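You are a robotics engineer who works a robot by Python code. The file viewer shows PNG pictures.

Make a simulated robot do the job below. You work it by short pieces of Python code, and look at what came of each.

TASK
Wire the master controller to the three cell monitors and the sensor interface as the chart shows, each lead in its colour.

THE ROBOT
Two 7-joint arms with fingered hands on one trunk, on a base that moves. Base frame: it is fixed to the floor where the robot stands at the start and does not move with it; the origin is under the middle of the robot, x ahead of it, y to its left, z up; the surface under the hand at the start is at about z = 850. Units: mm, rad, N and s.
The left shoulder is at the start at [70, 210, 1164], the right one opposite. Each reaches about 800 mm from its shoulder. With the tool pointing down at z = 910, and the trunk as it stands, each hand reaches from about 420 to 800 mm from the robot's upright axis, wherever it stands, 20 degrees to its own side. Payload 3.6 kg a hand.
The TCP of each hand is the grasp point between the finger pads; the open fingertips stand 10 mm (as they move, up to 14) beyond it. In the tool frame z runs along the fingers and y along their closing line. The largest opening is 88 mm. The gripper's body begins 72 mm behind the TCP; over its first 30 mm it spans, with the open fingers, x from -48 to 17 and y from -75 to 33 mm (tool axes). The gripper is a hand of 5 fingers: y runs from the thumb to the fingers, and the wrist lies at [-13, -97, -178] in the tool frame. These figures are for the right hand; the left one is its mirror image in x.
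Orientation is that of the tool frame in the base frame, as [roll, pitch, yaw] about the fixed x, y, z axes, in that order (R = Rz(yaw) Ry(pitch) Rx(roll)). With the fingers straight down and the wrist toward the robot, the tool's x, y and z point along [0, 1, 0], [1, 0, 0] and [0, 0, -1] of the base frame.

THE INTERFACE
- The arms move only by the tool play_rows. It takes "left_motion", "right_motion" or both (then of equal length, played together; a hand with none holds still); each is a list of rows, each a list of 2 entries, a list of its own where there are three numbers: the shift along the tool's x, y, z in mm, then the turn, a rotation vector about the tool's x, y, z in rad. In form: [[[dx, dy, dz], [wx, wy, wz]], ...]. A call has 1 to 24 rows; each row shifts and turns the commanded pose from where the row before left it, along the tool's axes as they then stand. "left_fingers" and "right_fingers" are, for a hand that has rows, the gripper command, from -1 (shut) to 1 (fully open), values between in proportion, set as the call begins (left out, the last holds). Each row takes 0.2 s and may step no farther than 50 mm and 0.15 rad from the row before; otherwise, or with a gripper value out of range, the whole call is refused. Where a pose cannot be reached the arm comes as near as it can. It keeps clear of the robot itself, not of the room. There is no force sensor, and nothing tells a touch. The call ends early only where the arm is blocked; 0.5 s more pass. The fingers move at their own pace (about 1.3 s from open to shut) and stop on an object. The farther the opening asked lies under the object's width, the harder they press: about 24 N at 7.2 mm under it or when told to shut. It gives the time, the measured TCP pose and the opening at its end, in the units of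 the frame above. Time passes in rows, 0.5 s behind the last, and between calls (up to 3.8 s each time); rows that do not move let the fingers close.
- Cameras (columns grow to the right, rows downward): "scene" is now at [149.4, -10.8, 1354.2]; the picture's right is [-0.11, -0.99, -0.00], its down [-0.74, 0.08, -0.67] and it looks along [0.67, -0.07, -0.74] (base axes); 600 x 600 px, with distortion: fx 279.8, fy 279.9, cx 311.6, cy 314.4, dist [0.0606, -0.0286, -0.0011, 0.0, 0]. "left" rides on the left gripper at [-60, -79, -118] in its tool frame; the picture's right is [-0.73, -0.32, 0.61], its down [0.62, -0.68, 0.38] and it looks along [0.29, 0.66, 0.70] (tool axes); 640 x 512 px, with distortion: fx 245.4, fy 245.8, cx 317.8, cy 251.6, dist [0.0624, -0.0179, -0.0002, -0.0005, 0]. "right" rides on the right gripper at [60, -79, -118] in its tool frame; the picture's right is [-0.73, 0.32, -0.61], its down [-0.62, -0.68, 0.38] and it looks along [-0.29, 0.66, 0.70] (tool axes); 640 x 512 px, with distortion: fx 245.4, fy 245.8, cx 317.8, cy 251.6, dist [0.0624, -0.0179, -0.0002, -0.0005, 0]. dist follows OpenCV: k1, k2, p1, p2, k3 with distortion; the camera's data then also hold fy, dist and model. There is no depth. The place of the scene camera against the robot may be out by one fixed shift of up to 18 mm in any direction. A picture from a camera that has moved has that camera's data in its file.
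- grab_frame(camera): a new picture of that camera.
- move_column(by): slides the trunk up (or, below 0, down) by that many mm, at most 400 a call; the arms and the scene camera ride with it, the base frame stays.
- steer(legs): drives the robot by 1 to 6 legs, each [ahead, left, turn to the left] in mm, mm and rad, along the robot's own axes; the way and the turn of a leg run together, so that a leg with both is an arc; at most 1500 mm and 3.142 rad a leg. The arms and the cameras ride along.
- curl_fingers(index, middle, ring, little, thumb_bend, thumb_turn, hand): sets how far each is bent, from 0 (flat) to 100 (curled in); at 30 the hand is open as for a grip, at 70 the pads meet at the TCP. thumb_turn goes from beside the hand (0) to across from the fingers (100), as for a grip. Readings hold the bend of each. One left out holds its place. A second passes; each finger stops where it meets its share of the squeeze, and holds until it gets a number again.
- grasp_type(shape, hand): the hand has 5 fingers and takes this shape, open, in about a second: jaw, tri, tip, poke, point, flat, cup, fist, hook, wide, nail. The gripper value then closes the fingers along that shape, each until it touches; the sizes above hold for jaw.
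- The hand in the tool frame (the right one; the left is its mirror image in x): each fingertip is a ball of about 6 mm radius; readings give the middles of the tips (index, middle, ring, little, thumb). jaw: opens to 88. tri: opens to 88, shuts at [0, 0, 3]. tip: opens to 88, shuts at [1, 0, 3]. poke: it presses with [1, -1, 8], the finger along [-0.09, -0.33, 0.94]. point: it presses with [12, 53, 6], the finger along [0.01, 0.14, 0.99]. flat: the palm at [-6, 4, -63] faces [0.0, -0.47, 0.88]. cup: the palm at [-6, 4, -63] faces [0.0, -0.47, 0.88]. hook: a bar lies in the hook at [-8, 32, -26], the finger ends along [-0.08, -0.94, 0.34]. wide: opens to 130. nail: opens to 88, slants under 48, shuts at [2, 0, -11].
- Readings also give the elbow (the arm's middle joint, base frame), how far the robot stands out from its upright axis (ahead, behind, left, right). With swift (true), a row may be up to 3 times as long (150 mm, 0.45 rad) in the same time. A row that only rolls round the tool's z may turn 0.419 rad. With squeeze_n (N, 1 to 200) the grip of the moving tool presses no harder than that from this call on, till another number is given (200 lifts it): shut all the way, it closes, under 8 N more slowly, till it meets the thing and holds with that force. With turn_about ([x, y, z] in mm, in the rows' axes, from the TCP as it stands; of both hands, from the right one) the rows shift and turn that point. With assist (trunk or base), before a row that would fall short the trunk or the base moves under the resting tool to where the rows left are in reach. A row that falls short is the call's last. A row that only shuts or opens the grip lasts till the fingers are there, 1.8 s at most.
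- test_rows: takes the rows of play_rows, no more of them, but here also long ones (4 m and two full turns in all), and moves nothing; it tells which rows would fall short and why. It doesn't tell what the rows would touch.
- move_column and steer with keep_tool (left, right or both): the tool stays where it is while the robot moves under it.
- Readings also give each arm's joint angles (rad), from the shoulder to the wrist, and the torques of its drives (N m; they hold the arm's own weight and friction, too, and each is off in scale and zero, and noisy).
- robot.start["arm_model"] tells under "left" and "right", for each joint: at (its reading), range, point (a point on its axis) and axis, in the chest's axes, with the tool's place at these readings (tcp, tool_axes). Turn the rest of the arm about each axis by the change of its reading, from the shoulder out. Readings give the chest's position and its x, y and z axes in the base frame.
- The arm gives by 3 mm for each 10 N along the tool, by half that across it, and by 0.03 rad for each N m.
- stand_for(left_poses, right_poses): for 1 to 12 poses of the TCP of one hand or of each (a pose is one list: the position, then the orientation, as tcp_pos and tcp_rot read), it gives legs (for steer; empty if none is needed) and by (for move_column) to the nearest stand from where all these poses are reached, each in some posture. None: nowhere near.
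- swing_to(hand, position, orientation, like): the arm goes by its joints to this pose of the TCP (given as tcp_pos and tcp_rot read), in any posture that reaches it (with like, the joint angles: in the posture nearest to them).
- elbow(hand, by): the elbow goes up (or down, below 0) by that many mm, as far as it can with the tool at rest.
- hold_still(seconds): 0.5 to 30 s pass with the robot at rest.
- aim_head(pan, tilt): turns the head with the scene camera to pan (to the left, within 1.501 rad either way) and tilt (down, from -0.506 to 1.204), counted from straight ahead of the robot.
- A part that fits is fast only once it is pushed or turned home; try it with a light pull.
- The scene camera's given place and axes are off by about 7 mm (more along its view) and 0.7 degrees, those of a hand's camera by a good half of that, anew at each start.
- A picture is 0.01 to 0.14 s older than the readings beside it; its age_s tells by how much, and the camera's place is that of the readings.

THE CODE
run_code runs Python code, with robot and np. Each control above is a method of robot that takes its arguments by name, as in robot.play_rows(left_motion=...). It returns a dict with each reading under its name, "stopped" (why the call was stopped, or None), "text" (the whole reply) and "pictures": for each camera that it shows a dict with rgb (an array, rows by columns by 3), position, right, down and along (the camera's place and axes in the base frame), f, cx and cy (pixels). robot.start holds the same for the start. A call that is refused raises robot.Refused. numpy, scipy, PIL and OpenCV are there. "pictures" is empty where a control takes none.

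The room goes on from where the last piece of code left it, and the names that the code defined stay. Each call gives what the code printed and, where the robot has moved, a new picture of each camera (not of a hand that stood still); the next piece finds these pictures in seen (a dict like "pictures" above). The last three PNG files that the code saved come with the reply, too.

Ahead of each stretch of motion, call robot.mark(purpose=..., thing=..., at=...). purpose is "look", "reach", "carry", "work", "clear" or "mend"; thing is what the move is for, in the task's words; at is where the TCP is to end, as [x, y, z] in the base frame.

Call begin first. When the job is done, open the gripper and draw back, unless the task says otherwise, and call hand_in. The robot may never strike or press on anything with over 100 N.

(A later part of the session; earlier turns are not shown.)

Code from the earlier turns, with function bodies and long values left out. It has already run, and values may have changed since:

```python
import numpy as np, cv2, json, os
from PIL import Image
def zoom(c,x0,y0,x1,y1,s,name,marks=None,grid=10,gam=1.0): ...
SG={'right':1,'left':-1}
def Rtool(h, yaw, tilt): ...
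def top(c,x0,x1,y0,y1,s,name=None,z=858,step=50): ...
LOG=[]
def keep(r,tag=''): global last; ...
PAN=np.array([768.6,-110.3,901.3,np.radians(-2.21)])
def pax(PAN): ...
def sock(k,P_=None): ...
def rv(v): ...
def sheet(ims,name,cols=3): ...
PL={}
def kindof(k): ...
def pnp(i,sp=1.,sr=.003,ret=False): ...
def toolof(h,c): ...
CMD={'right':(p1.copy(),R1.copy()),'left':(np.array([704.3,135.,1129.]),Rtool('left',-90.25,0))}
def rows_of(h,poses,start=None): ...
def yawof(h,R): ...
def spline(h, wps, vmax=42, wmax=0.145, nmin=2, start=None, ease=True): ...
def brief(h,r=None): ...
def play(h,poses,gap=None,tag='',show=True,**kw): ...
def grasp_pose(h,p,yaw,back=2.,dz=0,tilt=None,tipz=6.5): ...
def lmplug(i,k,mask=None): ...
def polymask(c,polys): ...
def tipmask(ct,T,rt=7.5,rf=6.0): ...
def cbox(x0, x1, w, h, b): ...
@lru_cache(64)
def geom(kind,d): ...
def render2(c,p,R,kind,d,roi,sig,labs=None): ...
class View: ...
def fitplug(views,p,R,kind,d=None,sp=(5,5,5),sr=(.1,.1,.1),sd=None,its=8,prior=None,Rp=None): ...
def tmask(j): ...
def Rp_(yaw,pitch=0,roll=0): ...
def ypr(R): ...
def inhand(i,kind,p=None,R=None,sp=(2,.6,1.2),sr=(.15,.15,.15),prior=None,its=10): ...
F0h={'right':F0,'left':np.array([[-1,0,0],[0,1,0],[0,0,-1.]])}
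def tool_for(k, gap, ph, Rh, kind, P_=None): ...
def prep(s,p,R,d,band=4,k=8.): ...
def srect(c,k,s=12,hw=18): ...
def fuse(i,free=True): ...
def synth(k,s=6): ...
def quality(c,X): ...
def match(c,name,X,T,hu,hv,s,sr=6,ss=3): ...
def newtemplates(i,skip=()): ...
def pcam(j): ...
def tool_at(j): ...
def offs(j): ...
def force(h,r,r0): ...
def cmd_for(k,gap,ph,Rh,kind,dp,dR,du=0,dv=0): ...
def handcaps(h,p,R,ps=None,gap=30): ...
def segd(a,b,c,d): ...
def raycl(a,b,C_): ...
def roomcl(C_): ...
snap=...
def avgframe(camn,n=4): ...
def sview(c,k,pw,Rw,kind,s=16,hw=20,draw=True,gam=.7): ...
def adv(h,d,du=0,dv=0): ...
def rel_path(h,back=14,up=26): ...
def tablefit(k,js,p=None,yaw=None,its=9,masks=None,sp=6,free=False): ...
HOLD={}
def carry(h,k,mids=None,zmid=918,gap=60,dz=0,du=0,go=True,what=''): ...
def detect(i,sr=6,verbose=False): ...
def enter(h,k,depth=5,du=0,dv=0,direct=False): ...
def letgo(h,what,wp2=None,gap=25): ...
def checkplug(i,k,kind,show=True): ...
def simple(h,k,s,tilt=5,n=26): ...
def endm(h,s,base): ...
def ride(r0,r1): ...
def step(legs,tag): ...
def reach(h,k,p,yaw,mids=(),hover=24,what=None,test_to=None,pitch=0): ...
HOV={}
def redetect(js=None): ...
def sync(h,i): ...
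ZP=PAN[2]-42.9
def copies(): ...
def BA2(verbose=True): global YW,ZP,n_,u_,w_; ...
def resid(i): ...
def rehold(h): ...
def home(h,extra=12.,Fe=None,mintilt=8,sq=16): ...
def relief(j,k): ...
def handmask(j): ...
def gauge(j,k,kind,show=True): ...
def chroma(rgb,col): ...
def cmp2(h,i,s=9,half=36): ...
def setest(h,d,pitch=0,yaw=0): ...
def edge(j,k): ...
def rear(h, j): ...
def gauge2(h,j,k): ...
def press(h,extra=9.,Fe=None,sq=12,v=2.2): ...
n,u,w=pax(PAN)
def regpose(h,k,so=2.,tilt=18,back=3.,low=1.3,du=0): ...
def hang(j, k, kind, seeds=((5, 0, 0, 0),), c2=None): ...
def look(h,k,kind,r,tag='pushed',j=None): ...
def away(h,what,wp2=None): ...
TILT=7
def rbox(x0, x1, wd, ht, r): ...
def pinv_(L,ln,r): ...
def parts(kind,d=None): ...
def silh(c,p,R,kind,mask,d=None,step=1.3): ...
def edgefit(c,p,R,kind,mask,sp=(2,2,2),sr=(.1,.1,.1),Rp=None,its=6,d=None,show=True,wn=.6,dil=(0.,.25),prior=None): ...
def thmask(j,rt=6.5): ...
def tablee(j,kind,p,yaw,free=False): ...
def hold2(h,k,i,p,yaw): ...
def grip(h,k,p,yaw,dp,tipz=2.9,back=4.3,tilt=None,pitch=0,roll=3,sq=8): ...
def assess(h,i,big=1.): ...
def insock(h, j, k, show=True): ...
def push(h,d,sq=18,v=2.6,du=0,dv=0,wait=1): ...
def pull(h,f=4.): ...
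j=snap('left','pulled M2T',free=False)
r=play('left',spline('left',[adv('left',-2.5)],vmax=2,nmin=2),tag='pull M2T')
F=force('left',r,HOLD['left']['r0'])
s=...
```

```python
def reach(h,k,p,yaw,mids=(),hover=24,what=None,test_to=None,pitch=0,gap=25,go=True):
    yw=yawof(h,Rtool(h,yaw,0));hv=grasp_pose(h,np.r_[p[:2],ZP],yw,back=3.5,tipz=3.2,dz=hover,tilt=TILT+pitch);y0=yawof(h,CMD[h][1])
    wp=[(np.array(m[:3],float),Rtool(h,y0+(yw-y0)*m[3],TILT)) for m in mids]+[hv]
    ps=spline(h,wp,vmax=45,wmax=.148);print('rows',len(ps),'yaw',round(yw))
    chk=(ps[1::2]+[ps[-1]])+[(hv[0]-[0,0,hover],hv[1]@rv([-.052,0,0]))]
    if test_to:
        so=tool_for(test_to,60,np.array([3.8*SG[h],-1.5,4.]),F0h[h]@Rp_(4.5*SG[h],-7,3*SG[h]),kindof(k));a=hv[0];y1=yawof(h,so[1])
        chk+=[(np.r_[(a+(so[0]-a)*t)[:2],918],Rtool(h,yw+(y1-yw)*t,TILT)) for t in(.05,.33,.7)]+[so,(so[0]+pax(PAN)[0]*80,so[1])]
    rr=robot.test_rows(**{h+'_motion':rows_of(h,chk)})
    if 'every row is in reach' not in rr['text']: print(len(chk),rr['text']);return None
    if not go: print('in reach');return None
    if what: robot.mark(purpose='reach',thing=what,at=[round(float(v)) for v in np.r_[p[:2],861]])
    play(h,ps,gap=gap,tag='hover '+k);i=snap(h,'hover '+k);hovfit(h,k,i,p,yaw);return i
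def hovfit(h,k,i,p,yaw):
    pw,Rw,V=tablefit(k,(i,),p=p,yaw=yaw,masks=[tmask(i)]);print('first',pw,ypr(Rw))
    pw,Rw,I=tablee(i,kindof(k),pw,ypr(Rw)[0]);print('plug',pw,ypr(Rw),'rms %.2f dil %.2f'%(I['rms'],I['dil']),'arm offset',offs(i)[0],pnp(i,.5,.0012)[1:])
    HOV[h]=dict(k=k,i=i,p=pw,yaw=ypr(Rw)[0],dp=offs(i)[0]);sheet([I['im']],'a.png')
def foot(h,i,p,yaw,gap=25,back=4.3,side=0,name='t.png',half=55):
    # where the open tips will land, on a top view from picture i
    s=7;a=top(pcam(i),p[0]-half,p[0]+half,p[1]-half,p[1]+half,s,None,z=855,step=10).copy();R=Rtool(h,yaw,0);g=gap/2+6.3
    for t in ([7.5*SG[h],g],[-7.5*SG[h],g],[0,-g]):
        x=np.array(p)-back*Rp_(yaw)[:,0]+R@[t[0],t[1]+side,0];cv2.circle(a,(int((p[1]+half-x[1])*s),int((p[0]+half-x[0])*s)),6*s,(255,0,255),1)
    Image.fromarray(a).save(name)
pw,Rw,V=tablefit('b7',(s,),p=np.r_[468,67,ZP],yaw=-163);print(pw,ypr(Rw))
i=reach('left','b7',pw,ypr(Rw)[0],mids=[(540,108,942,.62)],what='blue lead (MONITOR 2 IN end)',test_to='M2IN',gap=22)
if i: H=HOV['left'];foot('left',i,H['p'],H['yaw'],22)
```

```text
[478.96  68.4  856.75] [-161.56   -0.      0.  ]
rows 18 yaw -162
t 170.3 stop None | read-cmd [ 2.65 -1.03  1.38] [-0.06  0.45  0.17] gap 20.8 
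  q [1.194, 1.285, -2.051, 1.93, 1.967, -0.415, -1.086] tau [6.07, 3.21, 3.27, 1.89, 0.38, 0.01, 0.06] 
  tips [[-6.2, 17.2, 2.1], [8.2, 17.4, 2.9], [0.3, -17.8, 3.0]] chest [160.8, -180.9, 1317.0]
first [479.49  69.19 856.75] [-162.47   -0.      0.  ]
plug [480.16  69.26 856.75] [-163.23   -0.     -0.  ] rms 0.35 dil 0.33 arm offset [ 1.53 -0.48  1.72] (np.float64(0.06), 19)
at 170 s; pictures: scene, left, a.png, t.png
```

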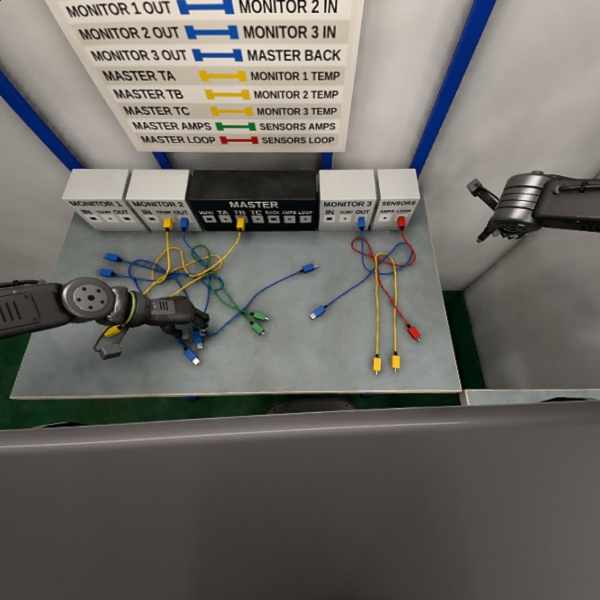

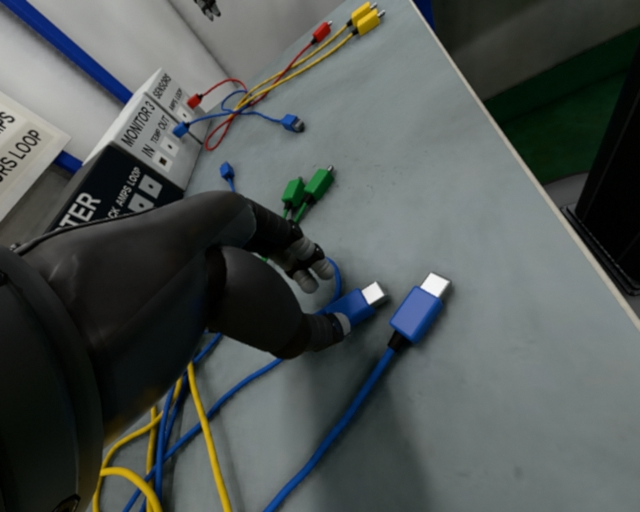

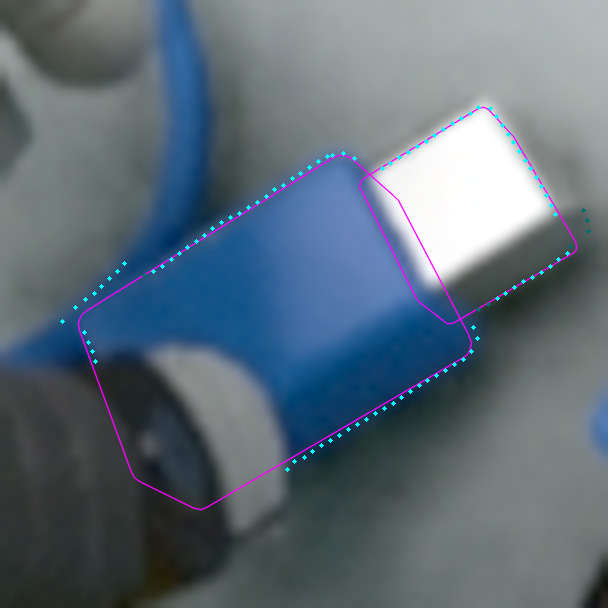

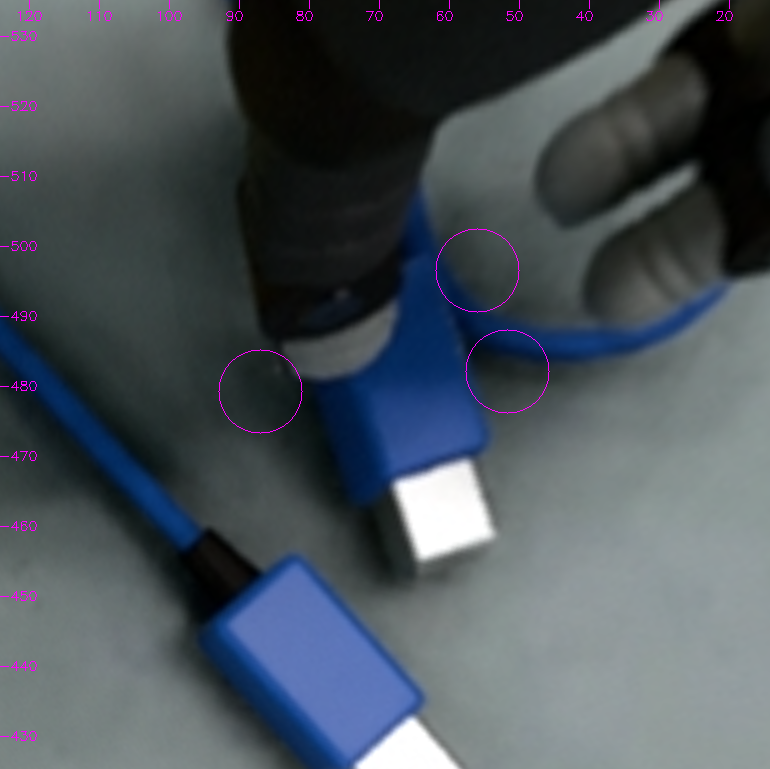

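```python
p8,R8,I=tablee(i,'f',np.r_[444,83,ZP],-139);print(p8,ypr(R8),I['rms'],'rear corners',p8+R8@[-14,8,0],p8+R8@[-14,-8,0]);PL['b8']=(p8,R8)
def grip(h,k,p,yaw,dp,tipz=2.9,back=4.3,tilt=None,pitch=0,roll=3,sq=8,slide=None):
    yw=yawof(h,Rtool(h,yaw,0));R=Rtool(h,yw,(TILT if tilt is None else tilt)+pitch)@rv([-np.radians(roll),0,0]);f=Rp_(yw,pitch)[:,0];Y=Rtool(h,yw,0)[:,1]
    g=(np.array(p)-back*f-tipz*R[:,2]-dp,R);ra=last
    if slide is None: ps=spline(h,[g],vmax=14,nmin=3)
    else:
        a=g[0]+f*slide[0]+Y*slide[1];ps=spline(h,[(a+[0,0,9],R),(a+[0,0,.3],R)],vmax=12,nmin=3);ps+=spline(h,[g],vmax=6,nmin=3,start=ps[-1])
    r=play(h,ps,tag='down '+k,show=False);print('  F',force(h,r,ra))
    if slide is not None: return snap(h,'down '+k,free=False)
    return close(h,k,p,yaw,sq)
def close(h,k,p,yaw,sq=8):
    ra=last;r=play(h,[CMD[h]],gap=0,squeeze_n=sq,tag='close '+k);print('  F',force(h,r,ra))
    i=snap(h,'closed '+k,free=False);a=hold2(h,k,i,p,yaw);sheet([a],'a.png');return i
H=HOV['left']
j=grip('left','b7',H['p'],H['yaw'],H['dp'],slide=(15.5,1.0))
zoom(LOG[j]['c'],250,210,430,360,5,'a.png',gam=.6)
```

```text
[442.18  83.36 856.75] [-138.5   -0.     0. ] 0.3982036051293686 rear corners [457.96  86.64 856.75] [447.36  98.63 856.75]
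  F [ 0.94  2.11 -2.77]
at 172 s; pictures: scene, left, a.png
```

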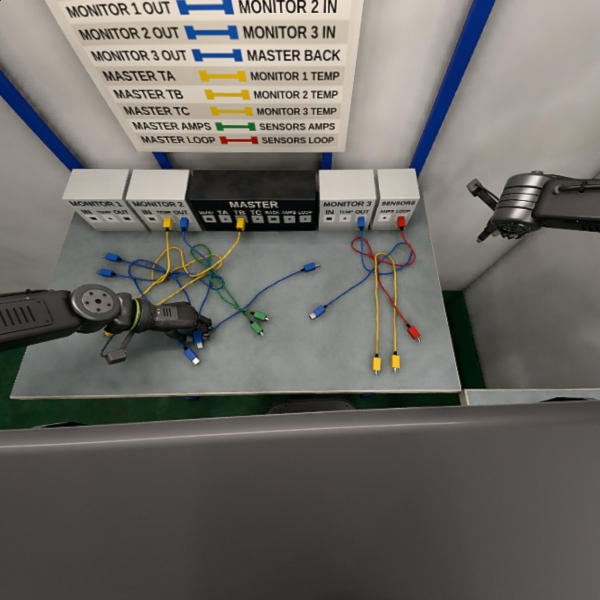

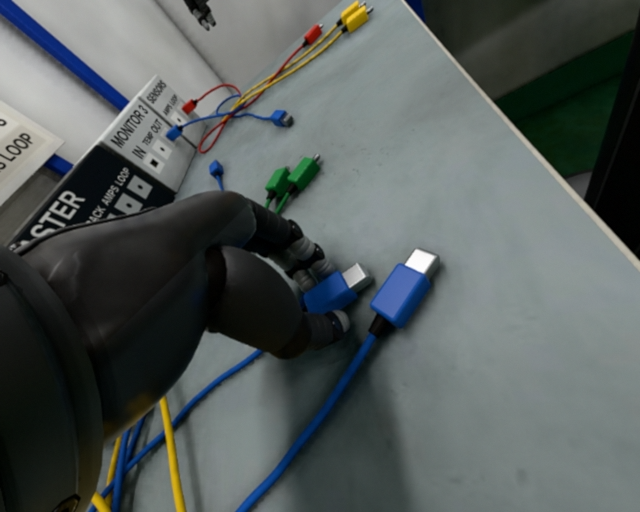

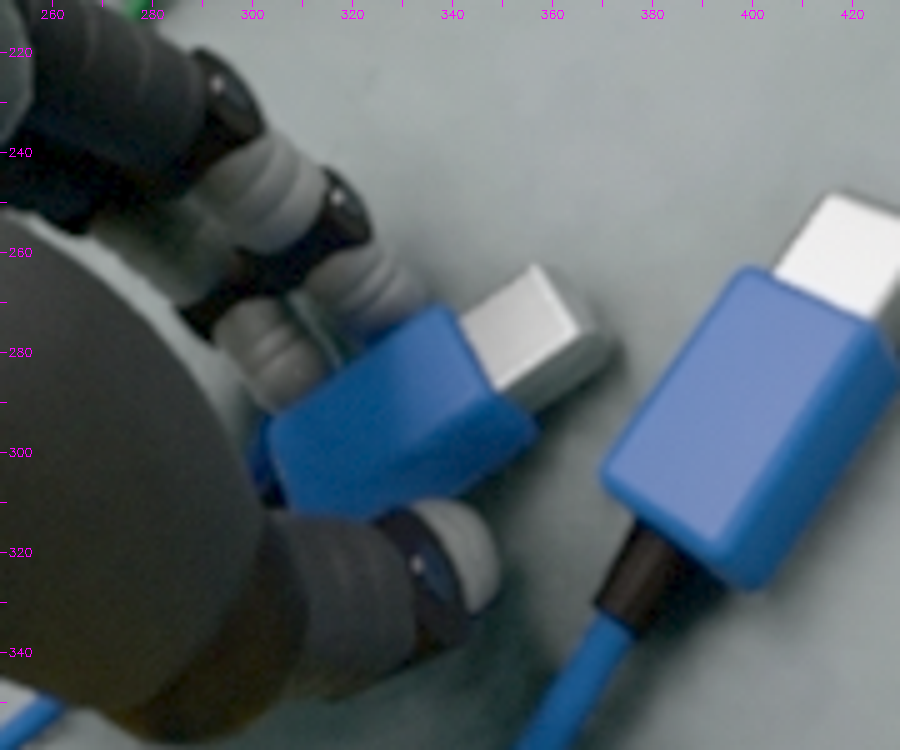

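```python
a=hold2('left','b7',j,H['p'],H['yaw']);print(last['left_fingertips'])
T=np.array(last['left_fingertips']);ph,Rh=HOLD['left']['table'];tp=(T[[0,1,4]]-ph)@Rh
if abs(tp[2,0]+4.3)<2 and tp[:,2].max()<2.8: i=close('left','b7',H['p'],H['yaw'])
else: sheet([a],'a.png')
```

```text
closed: tool-cmd [ 0.09 -0.57  2.45] in hand [-2.69  0.28  3.98] [ 0.16 -7.1  -2.54] rms 0.23 dil 0.31 tips in plug [[3.3, 16.8, 3.1], [-10.9, 17.1, 0.5], [-1.8, -16.2, 1.5]]
[[-6.2, 17.2, 2.1], [8.2, 17.4, 2.9], [20.8, -4.8, -46.8], [31.8, -6.2, -52.1], [-1.2, -15.8, 1.6]]
at 172 s; pictures: a.png
```

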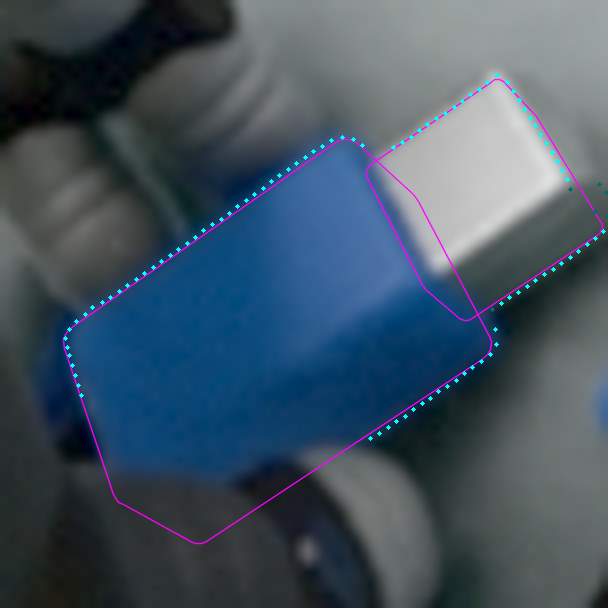

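```python
f=Rp_(H['yaw'])[:,0];ra=last
r=play('left',[(CMD['left'][0]-f*1.3,CMD['left'][1])]*3,gap=0,squeeze_n=8,tag='close b7');print(force('left',r,ra))
i=snap('left','closed b7',free=False);a=hold2('left','b7',i,H['p'],H['yaw']-3);sheet([a],'a.png')
```

```text
t 173.5 stop None | read-cmd [ 0.12 -0.01  4.  ] [ 0.41  0.17 -0.04] gap 11.3 
  q [1.028, 1.246, -1.936, 1.822, 2.18, -0.414, -1.37] tau [5.1, 4.46, 2.28, 0.97, 0.1, 0.22, 0.0] 
  tips [[-8.3, 10.2, 2.9], [6.5, 10.4, 3.3], [-1.0, -14.1, 2.6]] chest [159.7, -180.0, 1316.8]
[-0.49 -0.78 -0.74]
closed: tool-cmd [ 0.64 -0.25  2.76] in hand [-3.3  -2.32  4.25] [-1.45 -7.01 -2.75] rms 0.26 dil 0.28 tips in plug [[4.5, 12.5, 2.5], [-10.2, 12.5, 0.3], [-2.2, -11.9, 0.8]]
at 174 s; pictures: scene, left, a.png
```

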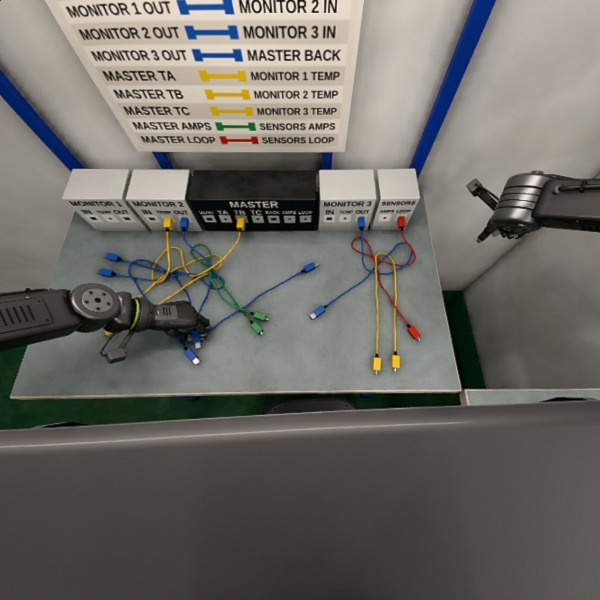

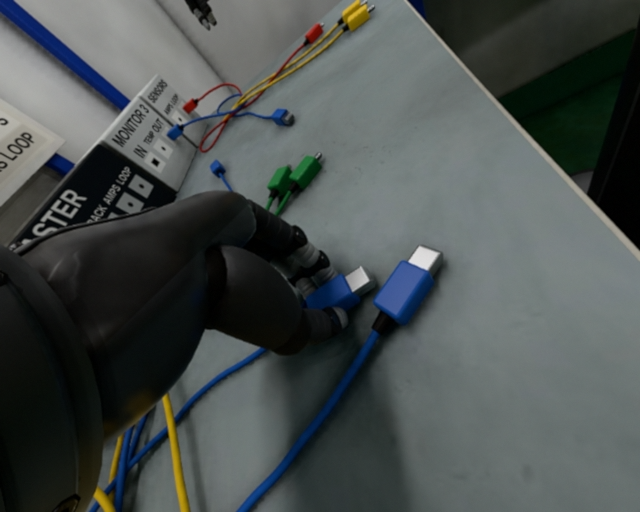

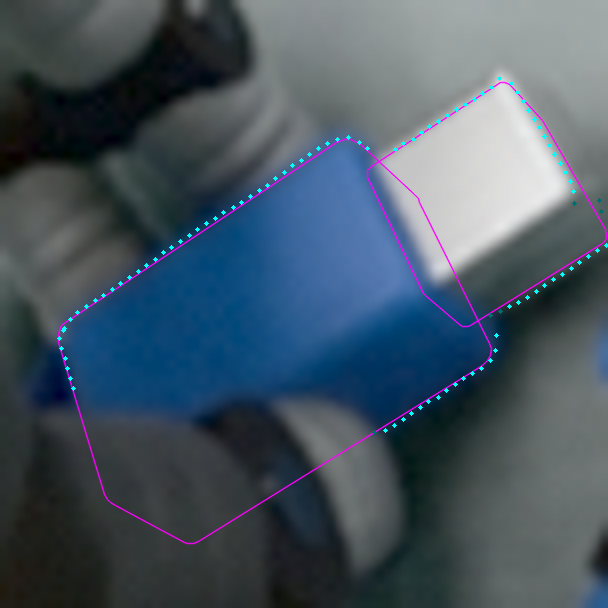

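```python
i=carry('left','M2IN',mids=[(497,56,922,.2),(555,80,944,.48),(632,160,934,.8)],what='blue lead to MONITOR 2 IN')
if i is not None: a=assess('left',i)
```

```text
rows 21
t 178.3 stop None | read-cmd [ 1.96 -1.42  0.14] [ 0.09  0.48 -0.2 ] gap 11.2 
  q [1.306, 0.775, -1.972, 1.408, 0.864, -1.412, 2.536] tau [13.17, 1.96, 3.0, 0.13, -0.28, -0.46, 0.09] 
  tips [[-8.3, 8.9, 2.5], [8.2, 9.7, 3.2], [0.1, -13.8, 2.0]] chest [161.8, -180.5, 1319.3]
in hand [-3.22 -2.33  4.69] [-1.72 -5.62 -2.87] tip change [ 0.01 -0.14 -0.17] rms 0.39 dil 0.27 tips [[4.5, 11.2, 3.2], [-11.9, 11.7, 0.9], [-3.2, -11.7, 1.8]] 
 arm offset [ 1.14 -2.06  0.6 ] [ 0.04  0.49 -0.19] (np.float64(0.11), 13)
at 178 s; pictures: scene, left, a.png
```

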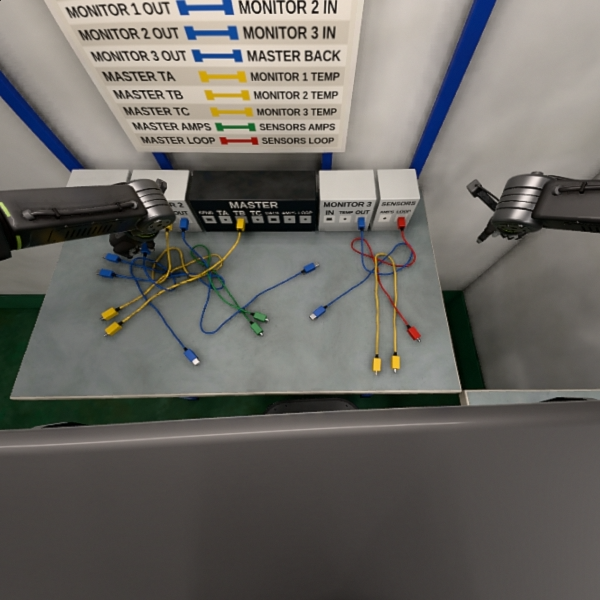

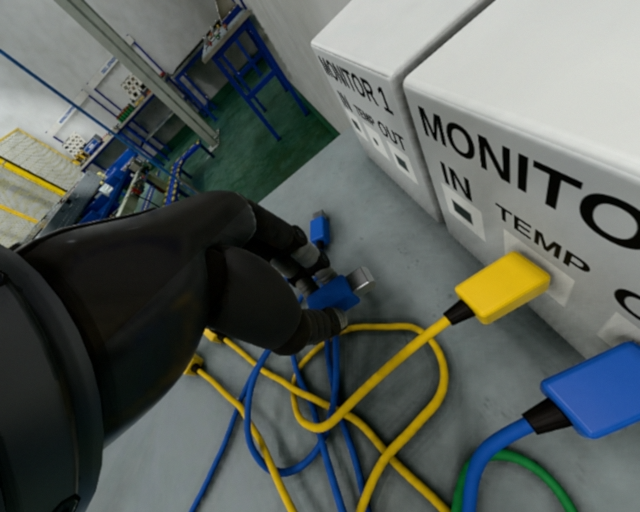

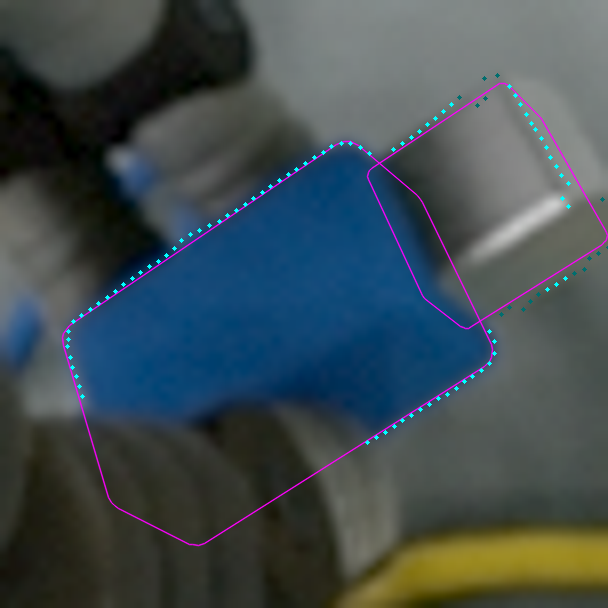

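```python
setest('left',[0,-.2,.25],pitch=.5)
F=enter('left','M2IN',depth=5)
j=snap('left','entered M2IN',free=False);so=insock('left',j,'M2IN')
```

```text
tip [-28.5   -3.15   7.6 ] [-1.42 -6.51 -2.74]
mouth read-cmd [ 1.73 -1.68  1.24] q [1.347, 0.602, -2.063, 1.098, 1.011, -1.29, 2.424]
t 181.4 stop None | read-cmd [ 2.64 -1.27 -0.86] [-0.07  0.18  0.17] gap 11.5 
  q [1.33, 0.564, -2.047, 1.016, 1.025, -1.274, 2.381] tau [15.91, 1.35, 3.25, -1.49, -0.84, 0.1, 0.24] 
  tips [[-8.3, 8.9, 2.5], [7.1, 10.0, 2.5], [0.1, -13.8, 2.0]] chest [161.0, -181.8, 1319.2]
F [2.86 0.12 0.52]
tcp-panel 24.7 edge -1.9 | stands out 6.7 (sd 0.4) moved in pinch [0.1 0.1 0.1] turn [-0.1 -0.  -0. ] | u,w -1.0 -0.9 rms 0.04 n 18
at 181 s; pictures: scene, left, a.png
```

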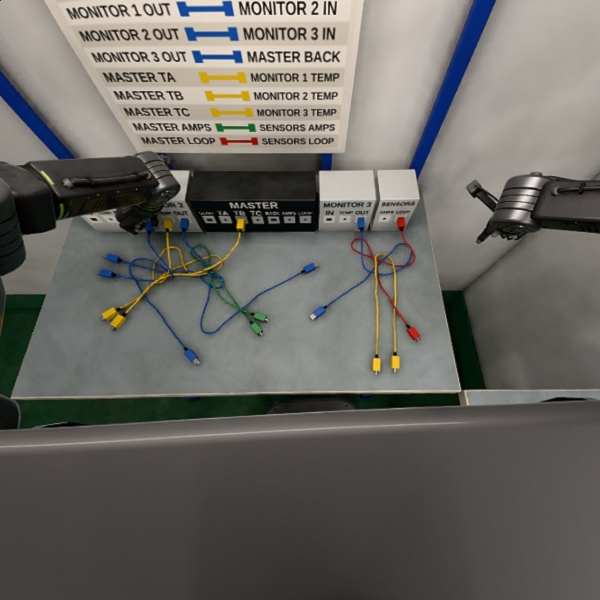

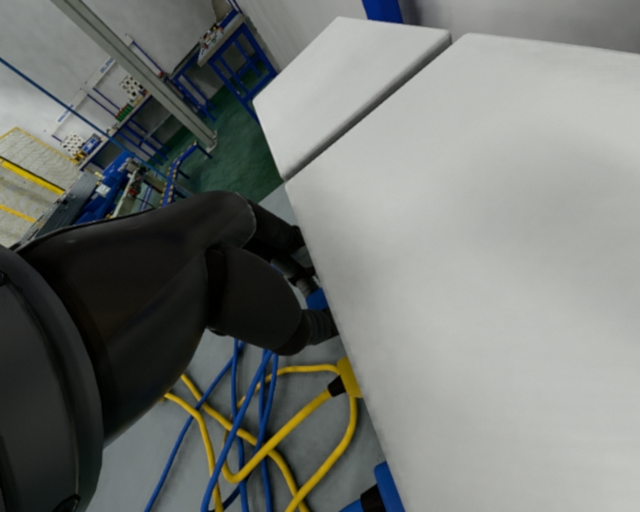

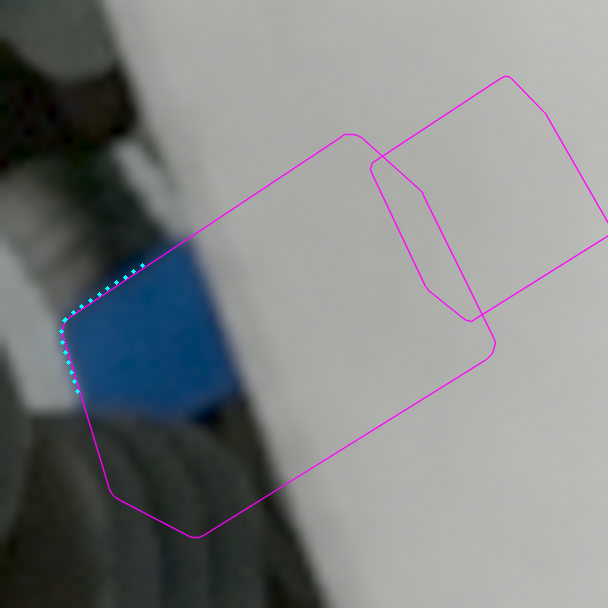

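```python
def push(h,d,sq=18,v=3.,du=0,dv=0,wait=1):
    H=HOLD[h];k=H['sock'];r=play(h,[CMD[h]]*wait+spline(h,[adv(h,d,du,dv)],vmax=v,nmin=2),gap=0,squeeze_n=sq,tag='push '+k);F=force(h,r,H['r0']);H['Fh']=F
    j=snap(h,'pushed '+k,free=False);c2,d_=edge(j,k);pt,Rt=toolof(h,c2);ph,Rh=H['est'];T=np.array(r[h+'_fingertips'])
    print('F',F,'tcp-panel %.1f, would stand out %.1f without slip; tips flexed %.1f'%((sock(k)-pt)@n,(sock(k)-pt-Rt@(ph+Rh[:,0]*14))@n,-SG[h]*T[[0,1,4,4],0].mean()));return F,j
def pull(h,f=3.5):
    H=HOLD[h];d=(H['Fh'][0]+f)/1.8
    r=play(h,spline(h,[adv(h,-d)],vmax=4.5,nmin=3),tag='pull '+H['sock']);F=force(h,r,H['r0']);print('pull F',F);return F
F,j=push('left',14.5)
s=snap('scene','M2IN pressed');print('relief',[(k,relief(s,k)) for k in ('M2IN','M2T','M2OUT','TB','M3OUT','SLOOP')])
```

```text
t 183.3 stop None | read-cmd [-2.15 -2.27 -0.06] [0.05 0.52 0.3 ] gap 9.2 
  q [1.309, 0.513, -2.03, 0.904, 1.045, -1.258, 2.32] tau [20.97, 0.24, 4.37, -2.95, -2.11, 1.79, 0.52] 
  tips [[-5.3, 9.2, 2.8], [7.9, 9.0, 2.7], [2.0, -13.6, 1.8]] chest [158.6, -181.3, 1320.4]
F [14.25  1.06  0.01] tcp-panel 14.7, would stand out -3.2 without slip; tips flexed 1.7
relief [('M2IN', 31.86), ('M2T', 31.99), ('M2OUT', 31.66), ('TB', 33.67), ('M3OUT', 31.57), ('SLOOP', 32.44)]
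at 183 s; pictures: scene, left
```

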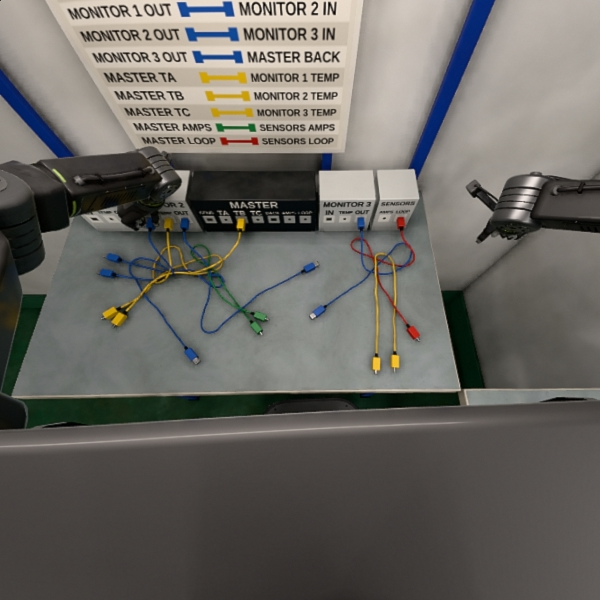

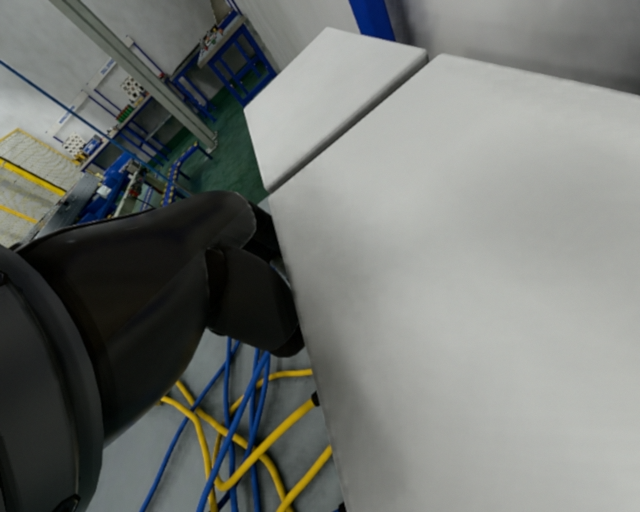

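```python
F=pull('left')
s=snap('scene','M2IN pulled');print('relief',relief(s,'M2IN'))
if F[0]<-1.5:
    i=letgo('left','blue lead at MONITOR 2 IN',gap=22)
    a=checkplug(i,'M2IN','f');b=checkplug(i,'M2T','p');sheet([a,b],'a.png')
    s=snap('scene','before b8');top(pcam(s),400,800,-150,400,2.4,'t.png')
    pw,Rw,V=tablefit('b8',(s,),p=np.r_[442,83,ZP],yaw=-139);print(pw,ypr(Rw))
```

```text
t 184.4 stop None | read-cmd [ 5.9  -2.98  0.44] [ 0.04  0.07 -0.05] gap 9.2 
  q [1.321, 0.548, -2.033, 0.981, 1.021, -1.271, 2.363] tau [14.39, 2.93, 1.98, -1.01, -0.15, -0.92, 0.08] 
  tips [[-6.0, 9.0, 2.9], [7.2, 8.7, 2.2], [0.6, -12.7, 2.0]] chest [163.0, -180.4, 1320.7]
pull F [-3.71  0.27  1.84]
relief 32.21
M2IN stands out 0.05 mm side [-0.05 -0.14 -0.26] ypr [1.32 0.31 2.65] err 4.7 sd 0.09
M2T stands out 0.18 mm side [-0.18 -0.85 -0.53] ypr [2.78 0.65 3.94] err 6.3 sd 0.07
[441.14  81.11 856.75] [-139.47   -0.      0.  ]
at 187 s; pictures: scene, left, a.png, t.png
```

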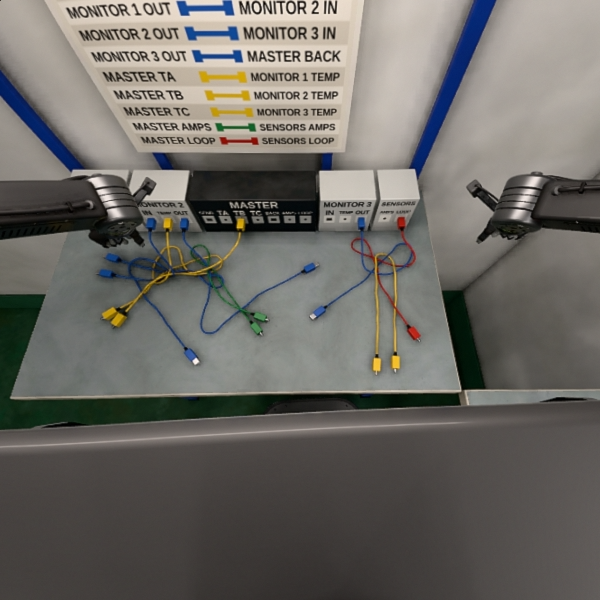

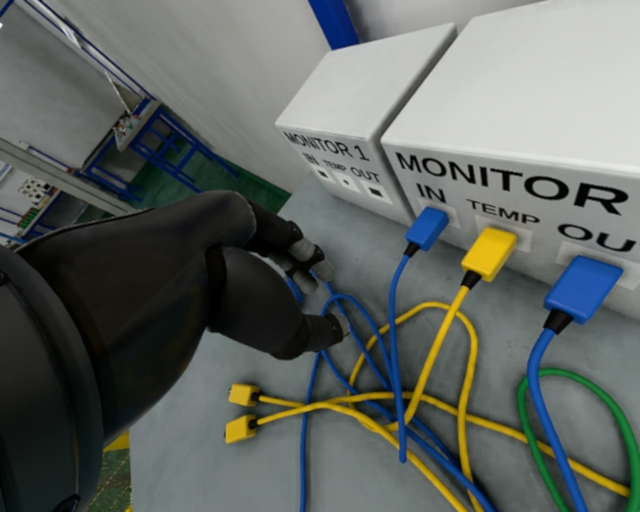

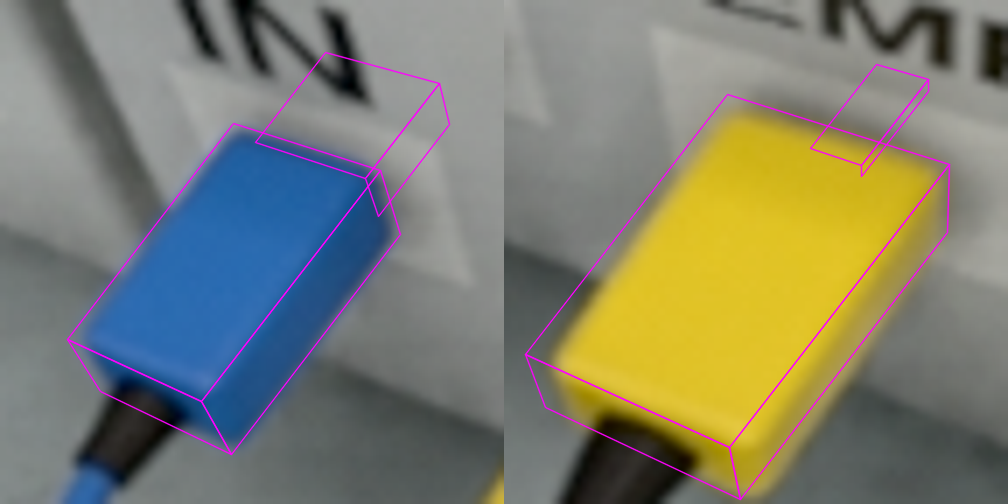

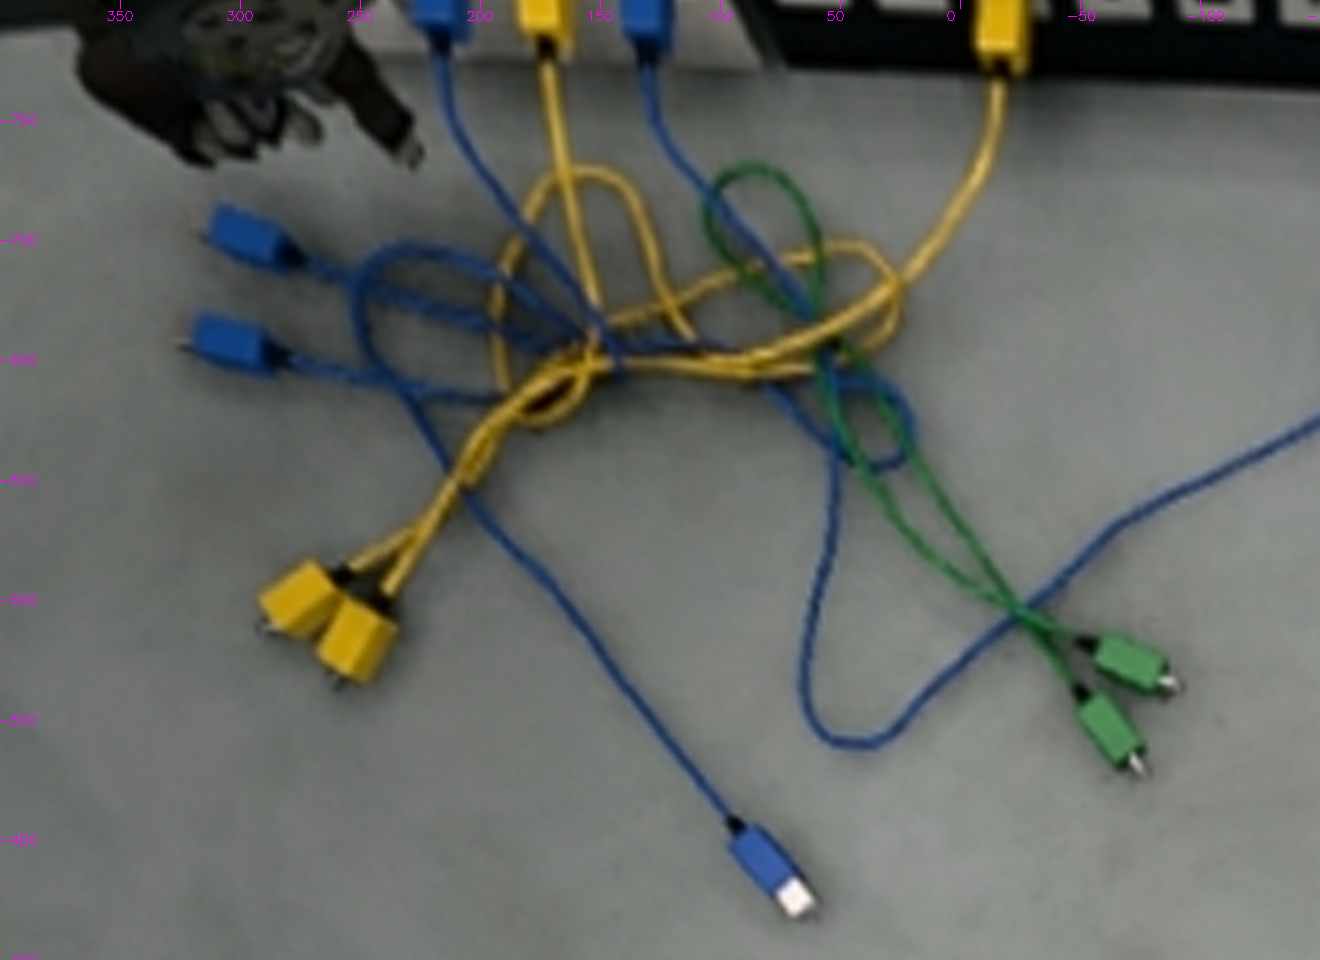

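```python
i=reach('left','b8',np.r_[442,82,ZP],-139,mids=[(530,150,945,.62)],what='blue lead (MONITOR 1 OUT end)',test_to='M1OUT',gap=24)
```

```text
rows 15 yaw -139
t 191.4 stop None | read-cmd [ 1.36 -1.75  1.48] [0.21 0.33 0.03] gap 23.0 
  q [1.154, 1.443, -2.161, 2.11, 0.92, -0.15, 0.112] tau [3.64, 3.63, 2.47, 2.77, 0.04, 0.42, 0.1] 
  tips [[-6.8, 18.1, 4.0], [7.7, 17.7, 2.9], [0.2, -20.5, 3.1]] chest [160.2, -181.9, 1318.9]
first [440.66  81.2  856.75] [-140.46   -0.      0.  ]
plug [440.92  81.74 856.75] [-139.95    0.     -0.  ] rms 0.30 dil 0.22 arm offset [ 0.73 -1.28  1.04] (np.float64(0.05), 30)
at 191 s; pictures: scene, left, a.png
```

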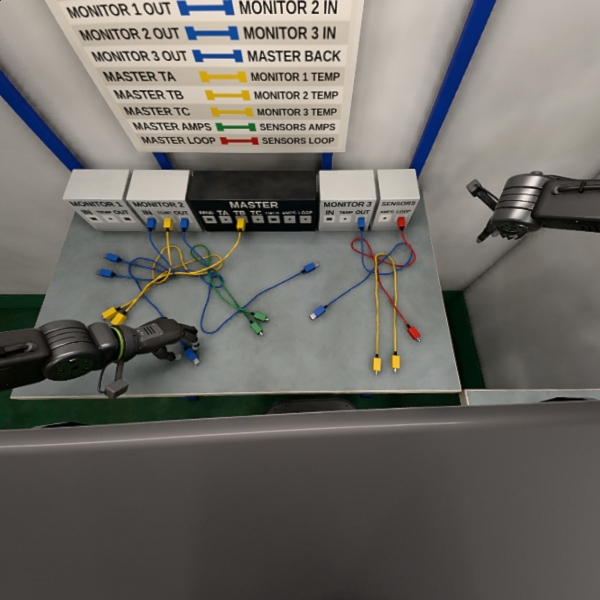

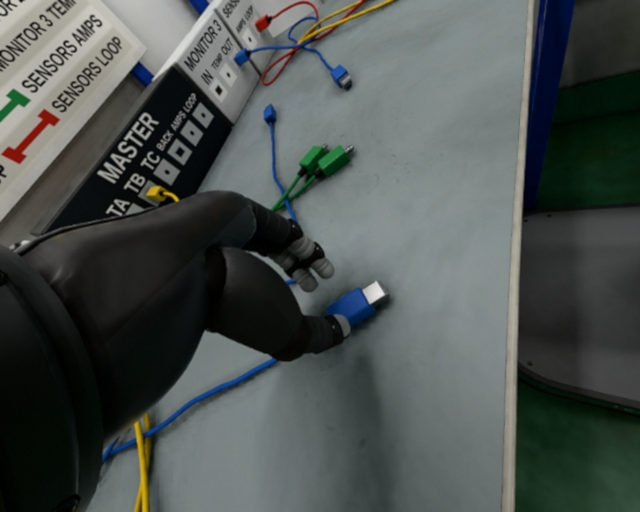

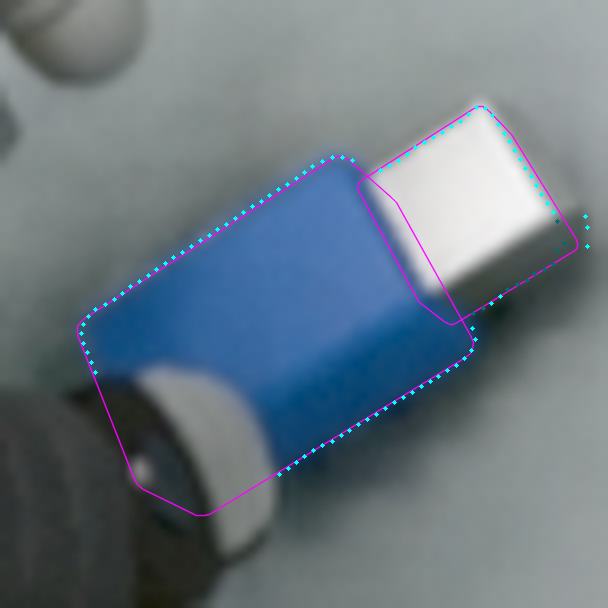

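```python
_silh0=silh
def silh(c,p,R,kind,mask,d=None,step=1.3):
    a,V,x,nn=_silh0(c,p,R,kind,mask,d,step)
    if kind=='f' and len(a):
        k=~((a==1)&(V[:,0]>23.5));a,V,x,nn=a[k],V[k],x[k],nn[k]
    return a,V,x,nn
hovfit('left','b8',i,HOV['left']['p'],HOV['left']['yaw']);H=HOV['left']
i=grip('left','b8',H['p'],H['yaw'],H['dp'])
```

```text
first [440.66  81.21 856.75] [-140.5   -0.     0. ]
plug [440.56  81.43 856.75] [-140.02    0.     -0.  ] rms 0.16 dil 0.20 arm offset [ 0.73 -1.28  1.04] (np.float64(0.05), 30)
  F [-0.93  2.03  1.46]
t 193.7 stop None | read-cmd [ 0.6  -2.71  2.02] [ 0.27  0.36 -0.04] gap 8.7 
  q [0.986, 1.393, -2.066, 2.014, 0.81, -0.026, 0.18] tau [4.39, 4.33, 1.48, 2.05, 0.08, 0.33, 0.03] 
  tips [[-6.9, 8.9, 3.9], [6.5, 11.6, 3.0], [-0.6, -13.8, 3.5]] chest [159.4, -180.0, 1318.1]
  F [ 0.59 -0.66 -0.83]
closed: tool-cmd [ 1.2  -1.25  2.07] in hand [-3.6  -2.62  4.26] [-5.08 -6.81 -3.18] rms 0.21 dil 0.26 tips in plug [[2.2, 11.7, 1.3], [-11.4, 13.3, 0.6], [-2.1, -11.4, -0.1]]
at 194 s; pictures: scene, left, a.png
```

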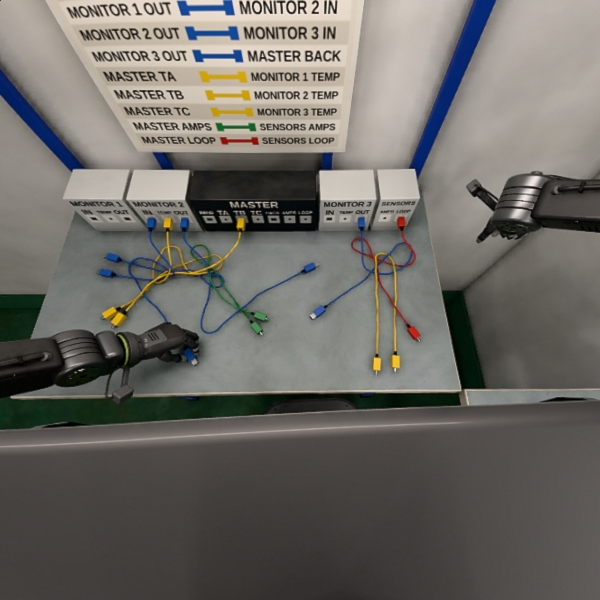

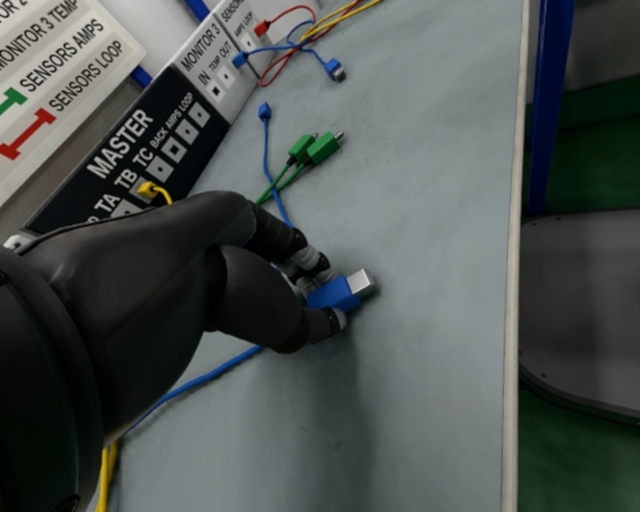

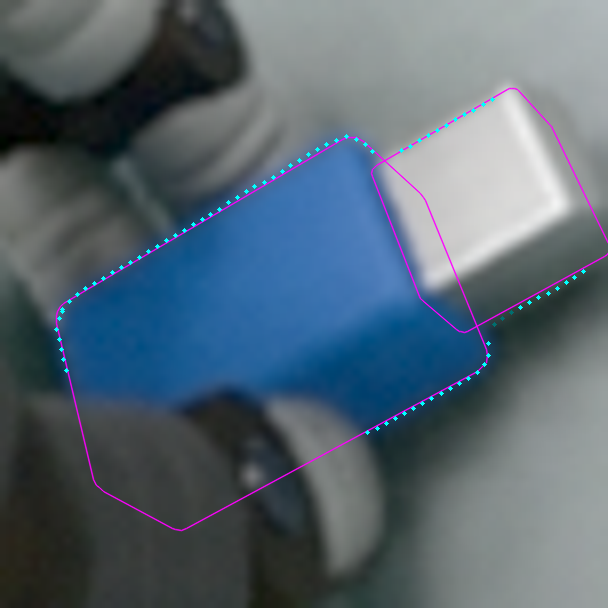

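```python
i=carry('left','M1OUT',mids=[(485,72,925,.25),(570,108,948,.55),(648,200,942,.83)],what='blue lead to MONITOR 1 OUT')
if i is not None: a=assess('left',i)
```

```text
rows 18
t 198.0 stop None | read-cmd [ 1.21 -3.22  0.45] [ 0.03  0.01 -0.02] gap 8.7 
  q [1.246, 0.855, -1.876, 1.312, 0.84, -1.365, 2.44] tau [11.85, 2.44, 3.4, 0.05, -0.31, -0.26, 0.11] 
  tips [[-8.4, 9.3, 3.8], [8.0, 10.5, 3.3], [-0.6, -13.8, 3.5]] chest [162.2, -181.5, 1316.4]
in hand [-3.56 -2.87  4.33] [-4.31 -6.16 -2.92] tip change [-0.02  0.08 -0.22] rms 0.36 dil 0.34 tips [[3.8, 12.4, 1.6], [-12.6, 12.5, 0.3], [-2.2, -11.1, 0.0]] 
 arm offset [-0.   -3.31  0.45] [-0.    0.09 -0.04] (np.float64(0.08), 9)
at 198 s; pictures: scene, left, a.png
```

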